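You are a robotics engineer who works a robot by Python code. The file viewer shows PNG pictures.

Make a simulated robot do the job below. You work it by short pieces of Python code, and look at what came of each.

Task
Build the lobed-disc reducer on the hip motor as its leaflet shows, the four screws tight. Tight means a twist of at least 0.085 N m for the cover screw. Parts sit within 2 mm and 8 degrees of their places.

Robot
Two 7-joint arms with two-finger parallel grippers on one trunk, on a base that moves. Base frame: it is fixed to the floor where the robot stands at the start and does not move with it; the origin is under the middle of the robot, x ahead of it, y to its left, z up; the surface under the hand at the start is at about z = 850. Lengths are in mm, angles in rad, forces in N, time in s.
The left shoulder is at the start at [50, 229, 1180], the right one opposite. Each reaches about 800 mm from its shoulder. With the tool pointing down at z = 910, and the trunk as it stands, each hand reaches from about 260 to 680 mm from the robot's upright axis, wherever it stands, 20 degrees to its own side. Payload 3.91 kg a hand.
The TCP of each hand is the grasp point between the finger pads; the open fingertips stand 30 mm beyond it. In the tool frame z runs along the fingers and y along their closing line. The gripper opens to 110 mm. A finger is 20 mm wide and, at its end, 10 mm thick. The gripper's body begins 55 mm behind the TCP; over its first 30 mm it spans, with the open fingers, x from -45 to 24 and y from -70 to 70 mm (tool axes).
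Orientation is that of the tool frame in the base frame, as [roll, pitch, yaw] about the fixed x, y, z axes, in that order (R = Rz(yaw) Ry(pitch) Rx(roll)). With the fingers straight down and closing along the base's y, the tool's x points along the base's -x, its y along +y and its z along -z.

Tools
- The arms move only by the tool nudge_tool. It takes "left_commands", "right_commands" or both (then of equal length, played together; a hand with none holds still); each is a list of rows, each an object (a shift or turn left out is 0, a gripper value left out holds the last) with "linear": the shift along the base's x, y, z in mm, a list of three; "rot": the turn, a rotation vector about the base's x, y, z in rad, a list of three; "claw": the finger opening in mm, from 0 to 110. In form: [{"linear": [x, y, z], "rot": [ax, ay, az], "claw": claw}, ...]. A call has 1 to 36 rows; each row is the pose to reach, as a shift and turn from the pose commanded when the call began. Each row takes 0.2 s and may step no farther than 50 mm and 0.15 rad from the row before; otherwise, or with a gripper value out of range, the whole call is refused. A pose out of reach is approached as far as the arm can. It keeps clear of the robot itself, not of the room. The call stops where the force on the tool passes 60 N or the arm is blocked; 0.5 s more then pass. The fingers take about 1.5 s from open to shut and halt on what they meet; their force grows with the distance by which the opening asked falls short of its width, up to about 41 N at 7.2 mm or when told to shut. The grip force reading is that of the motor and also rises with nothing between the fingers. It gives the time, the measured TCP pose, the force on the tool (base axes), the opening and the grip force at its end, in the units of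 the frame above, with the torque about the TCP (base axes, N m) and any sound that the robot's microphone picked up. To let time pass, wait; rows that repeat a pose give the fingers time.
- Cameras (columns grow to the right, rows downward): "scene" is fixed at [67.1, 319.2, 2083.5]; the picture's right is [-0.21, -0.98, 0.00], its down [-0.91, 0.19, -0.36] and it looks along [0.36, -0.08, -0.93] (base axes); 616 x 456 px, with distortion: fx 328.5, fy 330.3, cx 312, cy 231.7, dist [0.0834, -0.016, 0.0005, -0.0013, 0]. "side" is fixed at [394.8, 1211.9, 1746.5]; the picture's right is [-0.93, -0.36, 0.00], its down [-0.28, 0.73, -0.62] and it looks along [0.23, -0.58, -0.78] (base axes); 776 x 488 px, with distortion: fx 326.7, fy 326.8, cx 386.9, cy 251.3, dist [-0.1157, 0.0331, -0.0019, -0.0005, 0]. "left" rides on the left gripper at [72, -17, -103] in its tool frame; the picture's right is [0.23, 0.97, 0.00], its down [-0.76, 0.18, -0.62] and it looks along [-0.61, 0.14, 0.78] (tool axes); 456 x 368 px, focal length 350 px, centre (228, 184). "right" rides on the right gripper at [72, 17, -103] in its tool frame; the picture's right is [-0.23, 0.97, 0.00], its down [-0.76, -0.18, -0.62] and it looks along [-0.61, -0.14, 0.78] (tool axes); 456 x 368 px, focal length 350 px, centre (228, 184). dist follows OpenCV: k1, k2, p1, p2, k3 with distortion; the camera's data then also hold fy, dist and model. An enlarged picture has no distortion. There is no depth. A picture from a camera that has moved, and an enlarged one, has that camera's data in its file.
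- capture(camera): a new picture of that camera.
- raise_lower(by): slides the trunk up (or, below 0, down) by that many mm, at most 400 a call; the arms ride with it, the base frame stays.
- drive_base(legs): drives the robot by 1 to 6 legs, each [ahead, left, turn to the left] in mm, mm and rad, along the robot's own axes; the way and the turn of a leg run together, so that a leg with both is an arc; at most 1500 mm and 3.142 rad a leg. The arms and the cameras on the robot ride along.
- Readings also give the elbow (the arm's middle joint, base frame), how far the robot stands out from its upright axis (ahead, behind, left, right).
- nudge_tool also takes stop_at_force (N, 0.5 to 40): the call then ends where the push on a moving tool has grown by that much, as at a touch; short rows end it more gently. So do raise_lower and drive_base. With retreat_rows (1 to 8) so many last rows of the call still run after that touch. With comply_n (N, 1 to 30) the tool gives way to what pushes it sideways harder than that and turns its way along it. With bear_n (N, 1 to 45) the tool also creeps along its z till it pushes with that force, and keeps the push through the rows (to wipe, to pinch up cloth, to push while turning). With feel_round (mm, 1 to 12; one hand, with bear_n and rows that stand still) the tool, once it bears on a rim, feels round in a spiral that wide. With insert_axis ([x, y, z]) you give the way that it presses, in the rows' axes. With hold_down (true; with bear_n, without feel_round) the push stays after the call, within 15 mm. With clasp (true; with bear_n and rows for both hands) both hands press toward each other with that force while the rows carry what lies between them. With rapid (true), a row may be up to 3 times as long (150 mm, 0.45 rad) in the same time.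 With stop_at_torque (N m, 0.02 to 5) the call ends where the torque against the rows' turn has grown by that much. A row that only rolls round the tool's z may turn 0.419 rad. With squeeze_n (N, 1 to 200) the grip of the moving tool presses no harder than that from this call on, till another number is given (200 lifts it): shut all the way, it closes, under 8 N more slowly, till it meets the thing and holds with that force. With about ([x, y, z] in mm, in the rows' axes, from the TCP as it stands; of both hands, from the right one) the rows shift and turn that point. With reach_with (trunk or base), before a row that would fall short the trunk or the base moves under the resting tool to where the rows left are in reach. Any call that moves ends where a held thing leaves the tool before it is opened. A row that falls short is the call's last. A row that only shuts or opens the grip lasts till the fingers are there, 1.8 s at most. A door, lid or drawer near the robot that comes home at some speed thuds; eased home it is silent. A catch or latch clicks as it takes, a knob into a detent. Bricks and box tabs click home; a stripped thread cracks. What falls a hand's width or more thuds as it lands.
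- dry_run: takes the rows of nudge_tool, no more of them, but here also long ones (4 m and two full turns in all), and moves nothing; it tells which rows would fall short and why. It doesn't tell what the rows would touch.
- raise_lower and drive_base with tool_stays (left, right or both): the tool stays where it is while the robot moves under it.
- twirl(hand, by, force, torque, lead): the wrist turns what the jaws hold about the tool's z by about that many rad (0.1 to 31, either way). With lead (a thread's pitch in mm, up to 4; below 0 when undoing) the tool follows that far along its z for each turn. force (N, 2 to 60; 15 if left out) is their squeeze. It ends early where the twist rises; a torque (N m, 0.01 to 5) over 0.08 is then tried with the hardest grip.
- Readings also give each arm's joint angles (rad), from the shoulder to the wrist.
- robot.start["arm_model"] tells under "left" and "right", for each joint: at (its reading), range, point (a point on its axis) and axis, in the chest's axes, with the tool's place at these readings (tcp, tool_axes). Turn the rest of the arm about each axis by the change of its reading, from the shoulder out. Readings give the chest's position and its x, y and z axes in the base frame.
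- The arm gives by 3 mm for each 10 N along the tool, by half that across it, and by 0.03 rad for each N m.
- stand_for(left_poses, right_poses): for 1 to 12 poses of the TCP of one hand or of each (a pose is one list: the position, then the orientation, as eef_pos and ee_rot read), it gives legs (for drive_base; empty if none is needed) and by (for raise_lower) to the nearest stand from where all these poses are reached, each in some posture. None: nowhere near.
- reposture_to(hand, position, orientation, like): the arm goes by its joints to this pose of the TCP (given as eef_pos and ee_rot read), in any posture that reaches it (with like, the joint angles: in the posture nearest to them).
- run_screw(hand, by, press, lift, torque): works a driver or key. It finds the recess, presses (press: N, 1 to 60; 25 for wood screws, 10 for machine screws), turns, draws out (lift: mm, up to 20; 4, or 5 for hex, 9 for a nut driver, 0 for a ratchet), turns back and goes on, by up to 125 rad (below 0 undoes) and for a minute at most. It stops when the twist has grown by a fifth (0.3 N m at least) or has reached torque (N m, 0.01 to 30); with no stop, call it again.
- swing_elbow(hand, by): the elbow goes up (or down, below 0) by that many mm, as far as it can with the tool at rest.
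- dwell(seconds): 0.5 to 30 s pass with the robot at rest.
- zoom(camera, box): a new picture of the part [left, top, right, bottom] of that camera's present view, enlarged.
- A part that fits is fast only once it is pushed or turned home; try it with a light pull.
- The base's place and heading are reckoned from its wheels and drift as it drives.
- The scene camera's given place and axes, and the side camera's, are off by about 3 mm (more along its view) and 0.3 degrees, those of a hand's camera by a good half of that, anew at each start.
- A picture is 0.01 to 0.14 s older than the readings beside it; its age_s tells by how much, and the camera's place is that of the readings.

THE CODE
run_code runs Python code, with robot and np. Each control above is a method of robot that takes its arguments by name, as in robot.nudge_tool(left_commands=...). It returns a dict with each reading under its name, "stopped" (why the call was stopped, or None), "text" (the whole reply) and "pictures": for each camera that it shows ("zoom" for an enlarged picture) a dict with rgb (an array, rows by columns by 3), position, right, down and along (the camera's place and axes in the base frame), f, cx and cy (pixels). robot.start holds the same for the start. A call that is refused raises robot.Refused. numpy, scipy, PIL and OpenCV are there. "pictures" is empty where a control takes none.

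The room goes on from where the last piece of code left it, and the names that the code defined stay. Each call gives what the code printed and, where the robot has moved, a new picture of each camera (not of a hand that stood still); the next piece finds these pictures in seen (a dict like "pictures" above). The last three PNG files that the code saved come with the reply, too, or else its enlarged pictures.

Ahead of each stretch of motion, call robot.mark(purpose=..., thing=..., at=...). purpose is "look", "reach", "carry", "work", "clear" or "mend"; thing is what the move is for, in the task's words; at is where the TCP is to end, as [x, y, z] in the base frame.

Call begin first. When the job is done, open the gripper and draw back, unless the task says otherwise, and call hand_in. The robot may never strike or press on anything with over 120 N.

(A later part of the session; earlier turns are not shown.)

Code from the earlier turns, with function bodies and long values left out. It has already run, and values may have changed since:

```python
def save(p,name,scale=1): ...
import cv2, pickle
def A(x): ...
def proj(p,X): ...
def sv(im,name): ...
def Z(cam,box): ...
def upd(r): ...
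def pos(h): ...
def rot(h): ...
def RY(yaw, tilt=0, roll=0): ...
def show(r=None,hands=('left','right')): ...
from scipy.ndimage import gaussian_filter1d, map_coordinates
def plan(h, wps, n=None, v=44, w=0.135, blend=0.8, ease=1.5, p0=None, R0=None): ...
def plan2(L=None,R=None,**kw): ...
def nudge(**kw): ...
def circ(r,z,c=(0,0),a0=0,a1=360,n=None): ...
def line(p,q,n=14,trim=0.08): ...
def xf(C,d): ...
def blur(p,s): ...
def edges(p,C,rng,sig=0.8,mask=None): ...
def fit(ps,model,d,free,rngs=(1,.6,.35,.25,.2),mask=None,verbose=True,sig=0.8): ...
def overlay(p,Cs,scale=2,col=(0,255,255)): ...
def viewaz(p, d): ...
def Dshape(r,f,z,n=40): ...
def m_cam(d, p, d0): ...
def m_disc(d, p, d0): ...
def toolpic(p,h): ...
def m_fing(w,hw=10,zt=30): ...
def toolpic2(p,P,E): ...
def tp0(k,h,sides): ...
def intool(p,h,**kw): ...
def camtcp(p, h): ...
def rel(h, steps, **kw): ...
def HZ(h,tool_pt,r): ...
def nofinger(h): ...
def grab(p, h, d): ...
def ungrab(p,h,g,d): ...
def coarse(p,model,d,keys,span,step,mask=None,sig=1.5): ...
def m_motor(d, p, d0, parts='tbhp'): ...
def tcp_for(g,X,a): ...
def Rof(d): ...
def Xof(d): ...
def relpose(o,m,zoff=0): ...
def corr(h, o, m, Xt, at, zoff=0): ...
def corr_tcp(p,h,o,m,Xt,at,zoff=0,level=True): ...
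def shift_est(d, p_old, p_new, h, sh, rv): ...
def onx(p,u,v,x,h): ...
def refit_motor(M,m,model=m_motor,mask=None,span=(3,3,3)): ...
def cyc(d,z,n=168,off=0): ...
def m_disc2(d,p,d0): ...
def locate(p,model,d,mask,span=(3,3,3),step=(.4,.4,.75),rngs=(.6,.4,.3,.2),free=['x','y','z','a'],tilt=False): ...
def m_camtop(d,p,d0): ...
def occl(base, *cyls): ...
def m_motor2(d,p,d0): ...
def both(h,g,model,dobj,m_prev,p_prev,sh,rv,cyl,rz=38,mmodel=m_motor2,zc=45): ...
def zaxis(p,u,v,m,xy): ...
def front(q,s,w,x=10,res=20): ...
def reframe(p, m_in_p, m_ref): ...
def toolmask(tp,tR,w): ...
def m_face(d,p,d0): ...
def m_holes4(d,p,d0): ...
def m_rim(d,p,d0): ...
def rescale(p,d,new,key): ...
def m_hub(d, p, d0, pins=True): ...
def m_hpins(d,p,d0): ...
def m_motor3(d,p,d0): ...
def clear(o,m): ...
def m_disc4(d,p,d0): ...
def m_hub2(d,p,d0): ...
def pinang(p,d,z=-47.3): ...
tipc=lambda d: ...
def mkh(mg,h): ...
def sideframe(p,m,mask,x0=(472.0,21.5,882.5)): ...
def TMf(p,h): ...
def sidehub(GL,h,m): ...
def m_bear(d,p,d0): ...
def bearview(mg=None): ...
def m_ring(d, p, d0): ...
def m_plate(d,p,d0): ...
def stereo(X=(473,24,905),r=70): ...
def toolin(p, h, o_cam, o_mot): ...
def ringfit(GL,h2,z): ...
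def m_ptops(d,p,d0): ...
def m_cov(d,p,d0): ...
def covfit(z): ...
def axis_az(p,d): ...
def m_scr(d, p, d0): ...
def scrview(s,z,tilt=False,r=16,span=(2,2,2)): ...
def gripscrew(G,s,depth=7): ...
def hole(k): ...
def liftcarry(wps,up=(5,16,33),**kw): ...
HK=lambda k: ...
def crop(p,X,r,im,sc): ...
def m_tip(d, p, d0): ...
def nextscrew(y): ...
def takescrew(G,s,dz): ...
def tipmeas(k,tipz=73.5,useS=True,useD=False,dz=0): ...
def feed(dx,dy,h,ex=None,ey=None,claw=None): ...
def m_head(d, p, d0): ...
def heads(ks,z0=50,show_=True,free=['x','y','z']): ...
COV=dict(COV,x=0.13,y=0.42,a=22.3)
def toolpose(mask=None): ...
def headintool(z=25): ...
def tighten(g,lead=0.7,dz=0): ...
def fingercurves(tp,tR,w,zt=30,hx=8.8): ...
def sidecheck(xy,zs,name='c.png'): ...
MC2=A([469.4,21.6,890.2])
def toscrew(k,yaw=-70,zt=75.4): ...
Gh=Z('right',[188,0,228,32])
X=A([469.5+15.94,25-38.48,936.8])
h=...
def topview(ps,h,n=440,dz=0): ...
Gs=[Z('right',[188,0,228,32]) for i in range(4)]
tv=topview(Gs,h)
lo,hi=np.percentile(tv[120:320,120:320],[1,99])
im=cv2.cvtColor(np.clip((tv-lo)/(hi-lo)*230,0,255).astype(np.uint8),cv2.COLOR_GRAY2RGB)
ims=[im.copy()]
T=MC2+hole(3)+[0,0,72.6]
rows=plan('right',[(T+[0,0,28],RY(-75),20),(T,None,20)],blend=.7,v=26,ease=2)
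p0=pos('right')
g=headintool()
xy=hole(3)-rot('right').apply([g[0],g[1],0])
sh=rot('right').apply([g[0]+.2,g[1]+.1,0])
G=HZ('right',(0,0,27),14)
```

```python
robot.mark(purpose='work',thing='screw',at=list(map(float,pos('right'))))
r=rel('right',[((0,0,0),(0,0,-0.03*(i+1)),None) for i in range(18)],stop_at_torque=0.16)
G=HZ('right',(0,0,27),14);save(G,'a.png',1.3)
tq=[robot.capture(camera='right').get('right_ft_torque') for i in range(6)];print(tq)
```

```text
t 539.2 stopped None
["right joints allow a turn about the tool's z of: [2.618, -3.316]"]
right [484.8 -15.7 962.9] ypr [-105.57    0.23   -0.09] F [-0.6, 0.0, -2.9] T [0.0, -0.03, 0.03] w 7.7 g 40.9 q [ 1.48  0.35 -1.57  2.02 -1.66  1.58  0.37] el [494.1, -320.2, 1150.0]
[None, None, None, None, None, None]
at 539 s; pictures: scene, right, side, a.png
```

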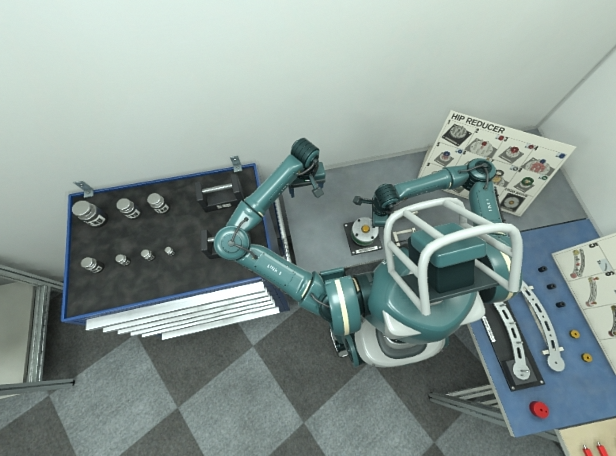

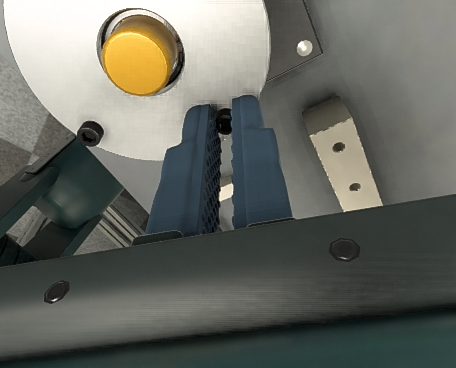

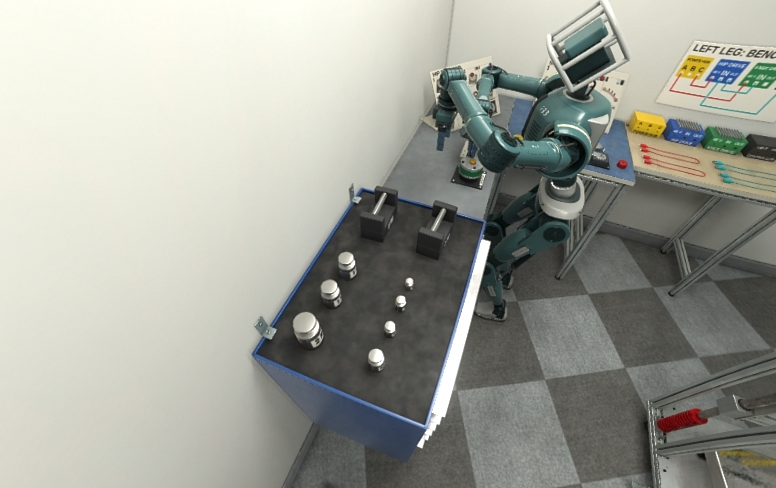

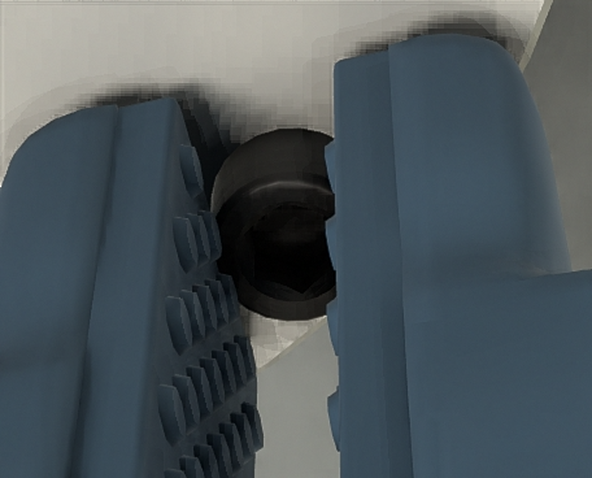

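```python
def hexview(z=25.7,xy=(0,0),name='a.png',angs=(2,13)):
    Gs=[HZ('right',(0,0,27),10) for i in range(6)];tp,tR=camtcp(Gs[0],'right');X=tp+tR.apply([xy[0],xy[1],z]);h=dict(x=X[0],y=X[1],z=X[2],a=0,R=4.92,c=.6,hh=6)
    tv=topview(Gs,h);lo,hi=np.percentile(tv[150:290,150:290],[1,99])
    im=cv2.cvtColor(np.clip((tv-lo)/(hi-lo)*200,0,255).astype(np.uint8),cv2.COLOR_GRAY2RGB);ims=[im.copy()]
    for a0 in angs:
        j=im.copy()
        for k in range(6):
            a=np.radians(a0+60*k);cv2.circle(j,(int(220+40*2.95*np.cos(a)),int(220-40*2.95*np.sin(a))),3,(255,0,0),-1)
        ims.append(j)
    sv(np.hstack(ims),name)
hexview(25.9,(0,-0.2))
print(r['text'][:200]);print(list(robot.capture(camera='right').keys()))
```

```text
time_s: 539.2
left_eef_pos: [568.5, 225.6, 1150.7]
left_ee_rot: [3.137, 0.003, 3.134]
left_ft_force: [0.6, 0.5, -0.4]
left_ft_torque: [-0.04, 0.03, 0.01]
left_gripper_width: 80.0
left_grasp_force: 0.0
['stopped', 'text', 'taken', 'pictures']
at 539 s; pictures: a.png
```

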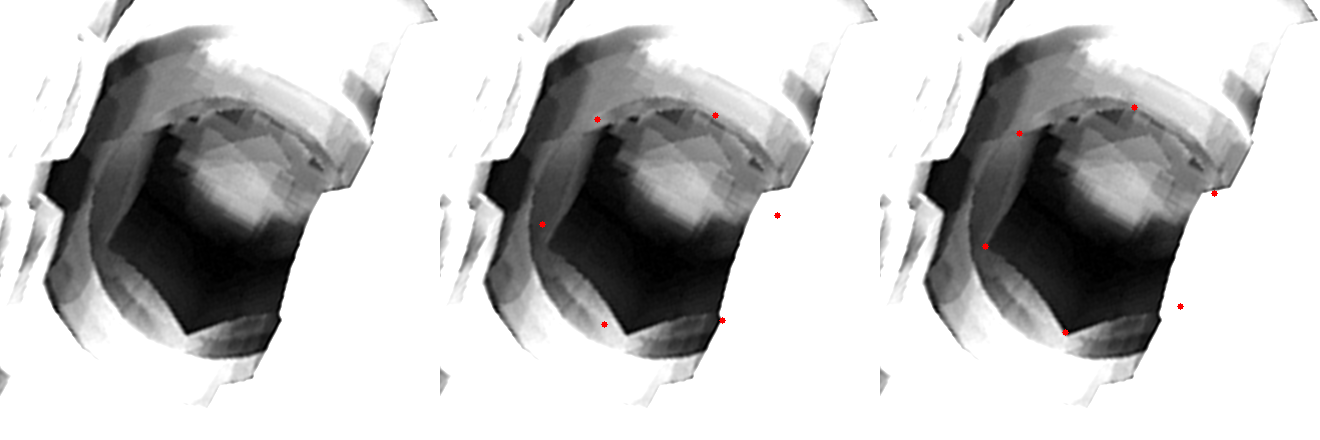

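```python
sidecheck(hole(3),(71,72,73),'b.png')
robot.mark(purpose='work',thing='screw',at=list(map(float,pos('right'))))
r=upd(robot.twirl(hand='right',by=1.5,force=41,torque=0.15,lead=0.1));show(r,['right'])
g=headintool();hexview(g[2],g[:2]);xy=hole(3)-rot('right').apply([g[0],g[1],0]);sidecheck(xy,(71,72,73))
```

```text
t 549.5 stopped the twist at the wrist rose to the torque asked for
['fingers rolled: 0.035', 'strokes: 2', 'stopped: the twist at the wrist rose to the torque asked for']
right [484.9 -15.6 962.5] ypr [-114.34    0.11    0.09] F [-0.1, 1.0, 0.1] T [0.01, 0.02, 0.0] w 14.5 g 0.1 q [ 1.48  0.35 -1.56  2.02 -1.66  1.59  0.52] el [495.7, -318.2, 1149.3]
{'x': 486.81, 'y': -15.05, 'z': 936.07} n 53/54 med 0.017
head in tool [-1.075 -0.336 26.758]
at 550 s; pictures: scene, right, side, b.png, a.png, c.png
```

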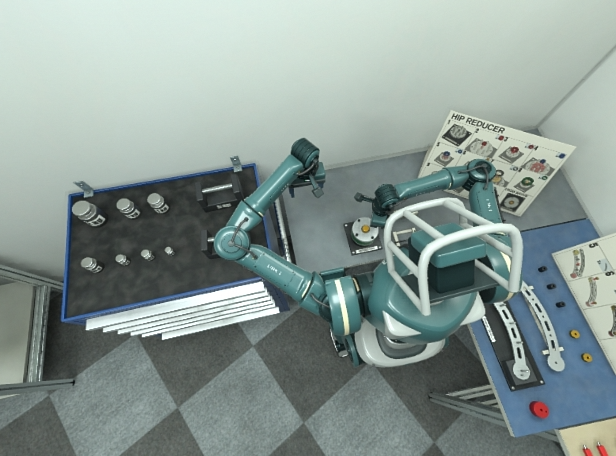

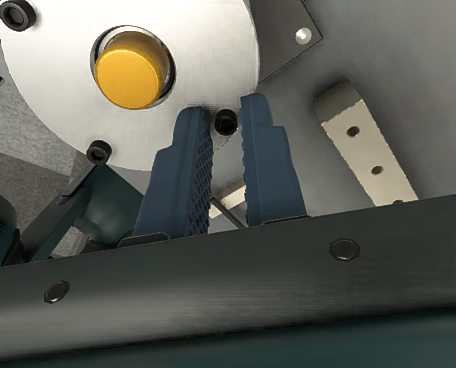

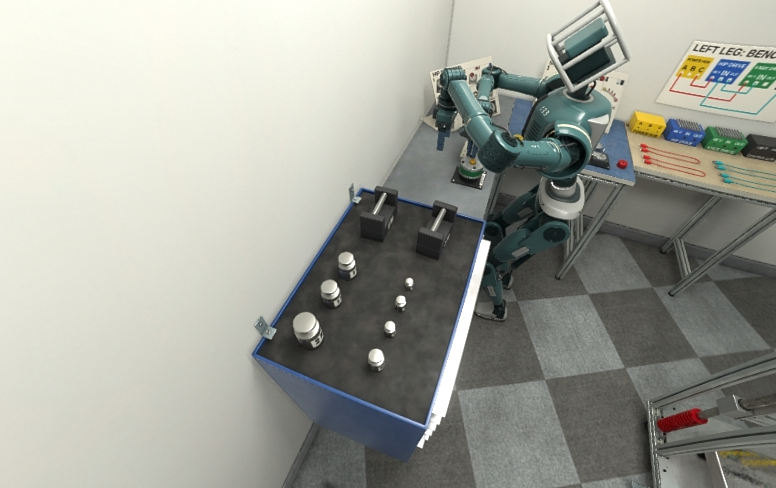

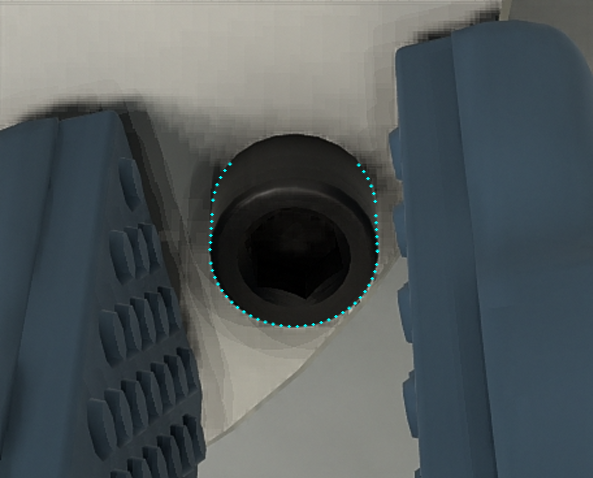

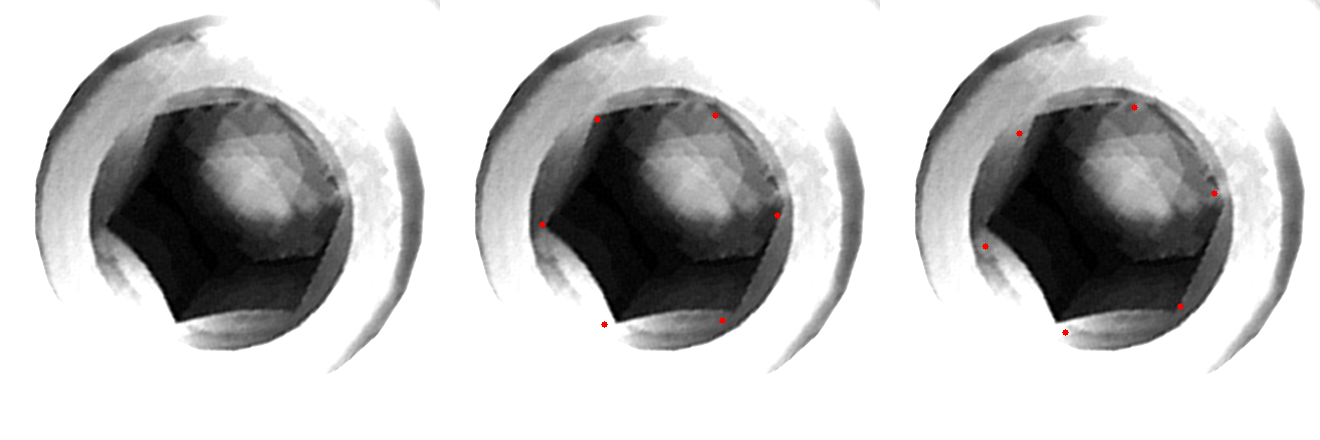

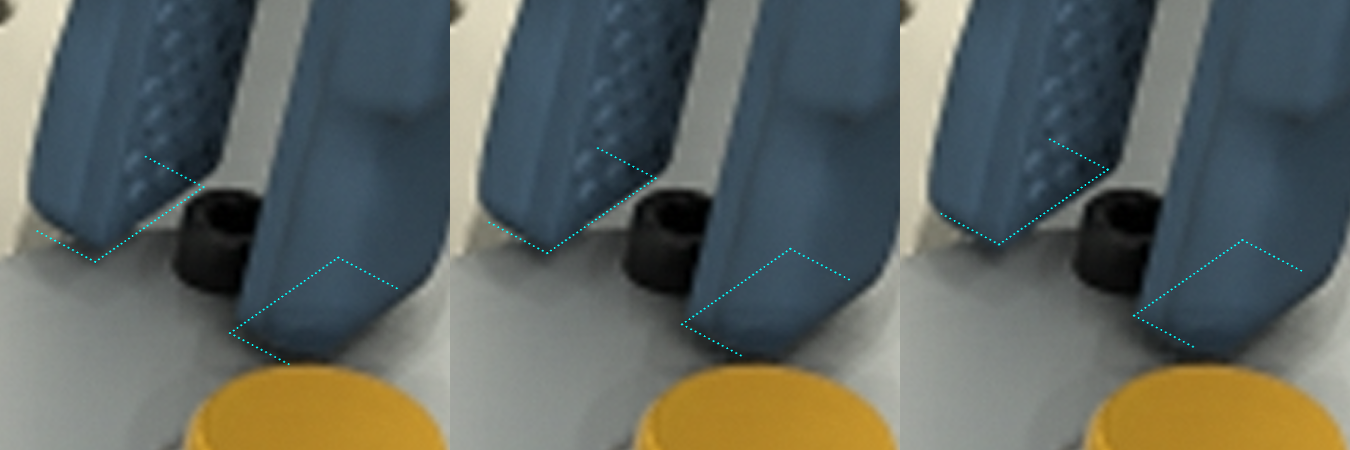

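```python
p0=pos('right');T=A([505,-45,1085])
robot.mark(purpose='clear',thing='screw',at=list(map(float,T)))
rows=plan('right',[(p0+[0,0,45],None,20),(T,RY(-95),80)],blend=.7)
r=nudge(right_commands=rows)
S,D=stereo((478,24,930),70)
cF=fit([S,D],m_cov,COV,['x','y','z'],rngs=(.8,.5,.4))
HD=heads([0,1,2,3],z0=46)
Ss=[stereo((478,24,930),60)[0] for i in range(4)]
for k in range(4):
    tv=topview(Ss,HD[k],330);u=np.linspace(-5.5,5.5,330);XX,YY=np.meshgrid(u,-u);rr=np.hypot(XX,YY);th=np.arctan2(YY,XX);m=(rr>2.35)&(rr<3.1)
    print(k,round((np.degrees(np.angle(-(tv[m]*np.exp(6j*th[m])).mean()))/6+30)%60-30,1))
save(S,'b.png',1.3);save(D,'c.png',1.3)
```

```text
t 551.1 stopped None
["right joints allow a turn about the tool's z of: [2.967, -2.967]"]
right [ 504.3  -49.  1084.8] ypr [-95.14  -0.4    0.03] F [0.1, 0.3, -0.2] T [0.0, 0.01, -0.02] w 79.8 g 0.1 q [ 1.7   0.44 -1.39  1.98 -1.37  1.74  0.08] el [483.6, -346.3, 1222.2]
{'x': 0.14, 'y': 0.33, 'z': 39.92} n 388/592 med 0.117
{'x': 38.43, 'y': 16.05, 'z': 46.07} n 108/108 med 0.059
{'x': -16.0, 'y': 38.59, 'z': 46.11} n 100/108 med 0.075
{'z': 45.4} n 54/54 med 0.030
{'x': 15.97, 'y': -38.32, 'z': 45.88} n 108/108 med 0.078
0 1.3
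1 1.7
2 3.3
3 4.2
at 551 s; pictures: scene, right, side, a.png, b.png, c.png
```

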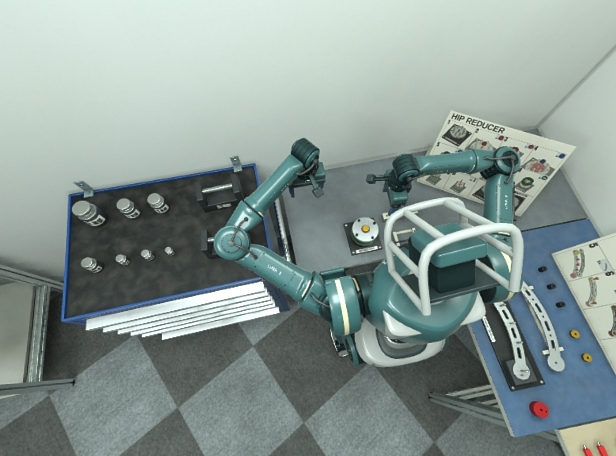

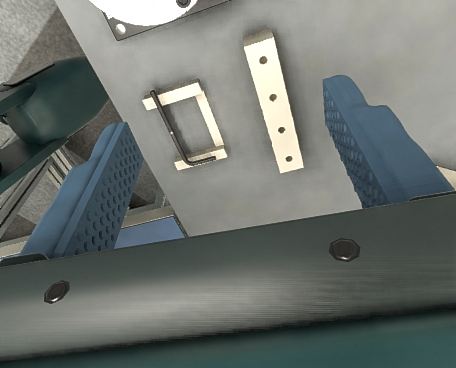

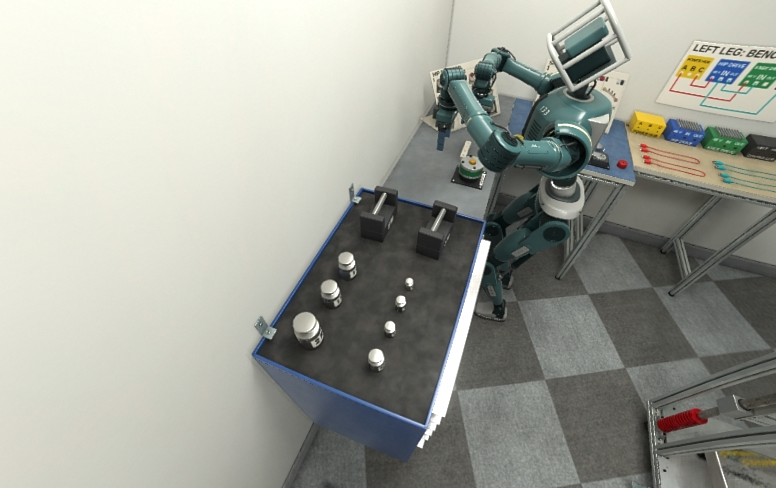

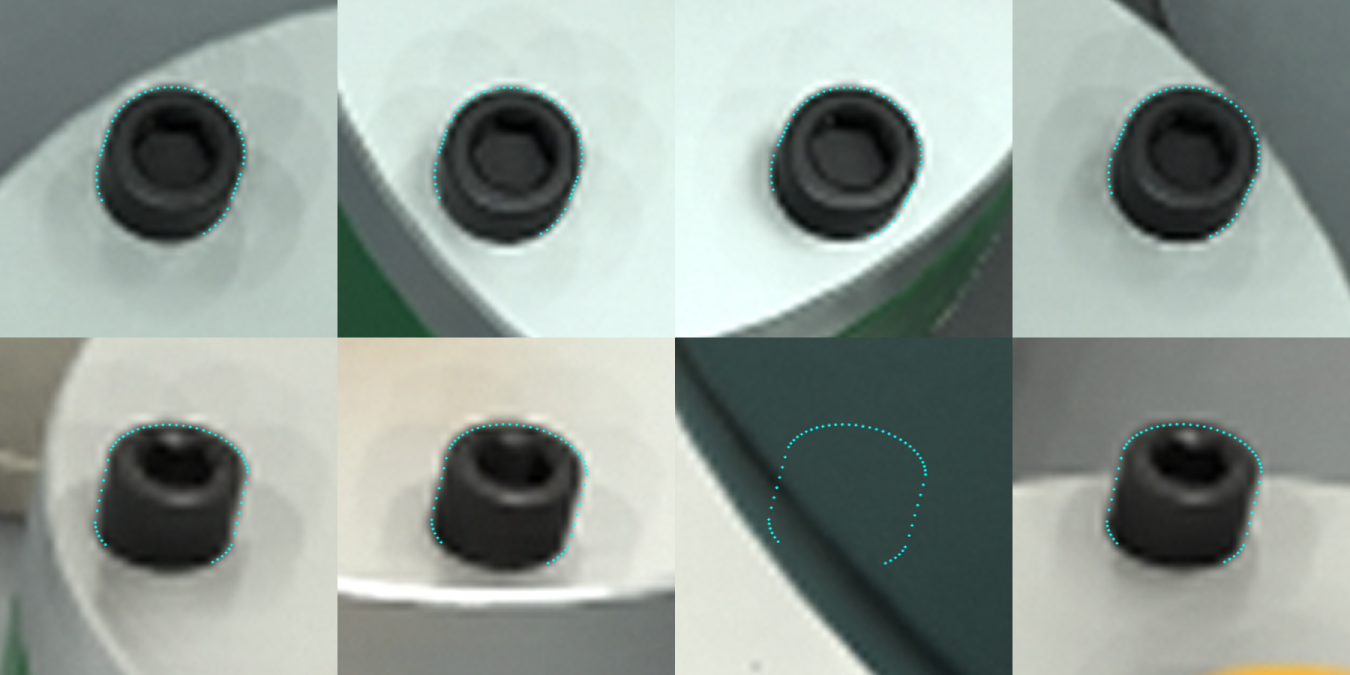

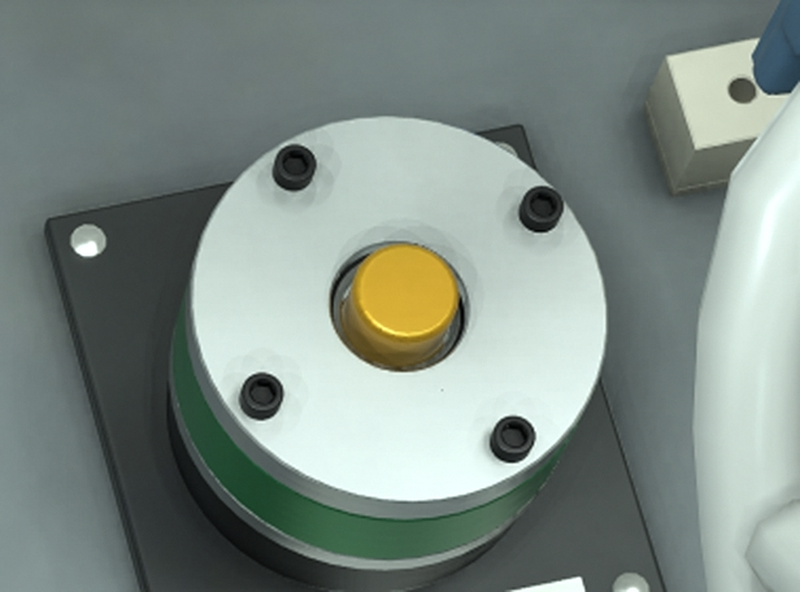

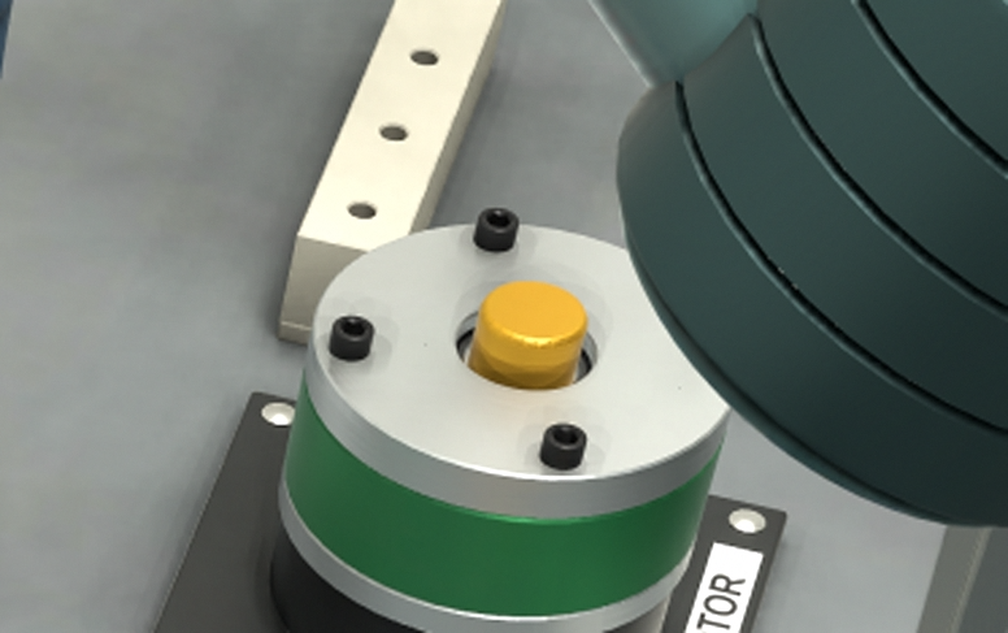

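Request:
hand_in()

```text
Handed in.
```

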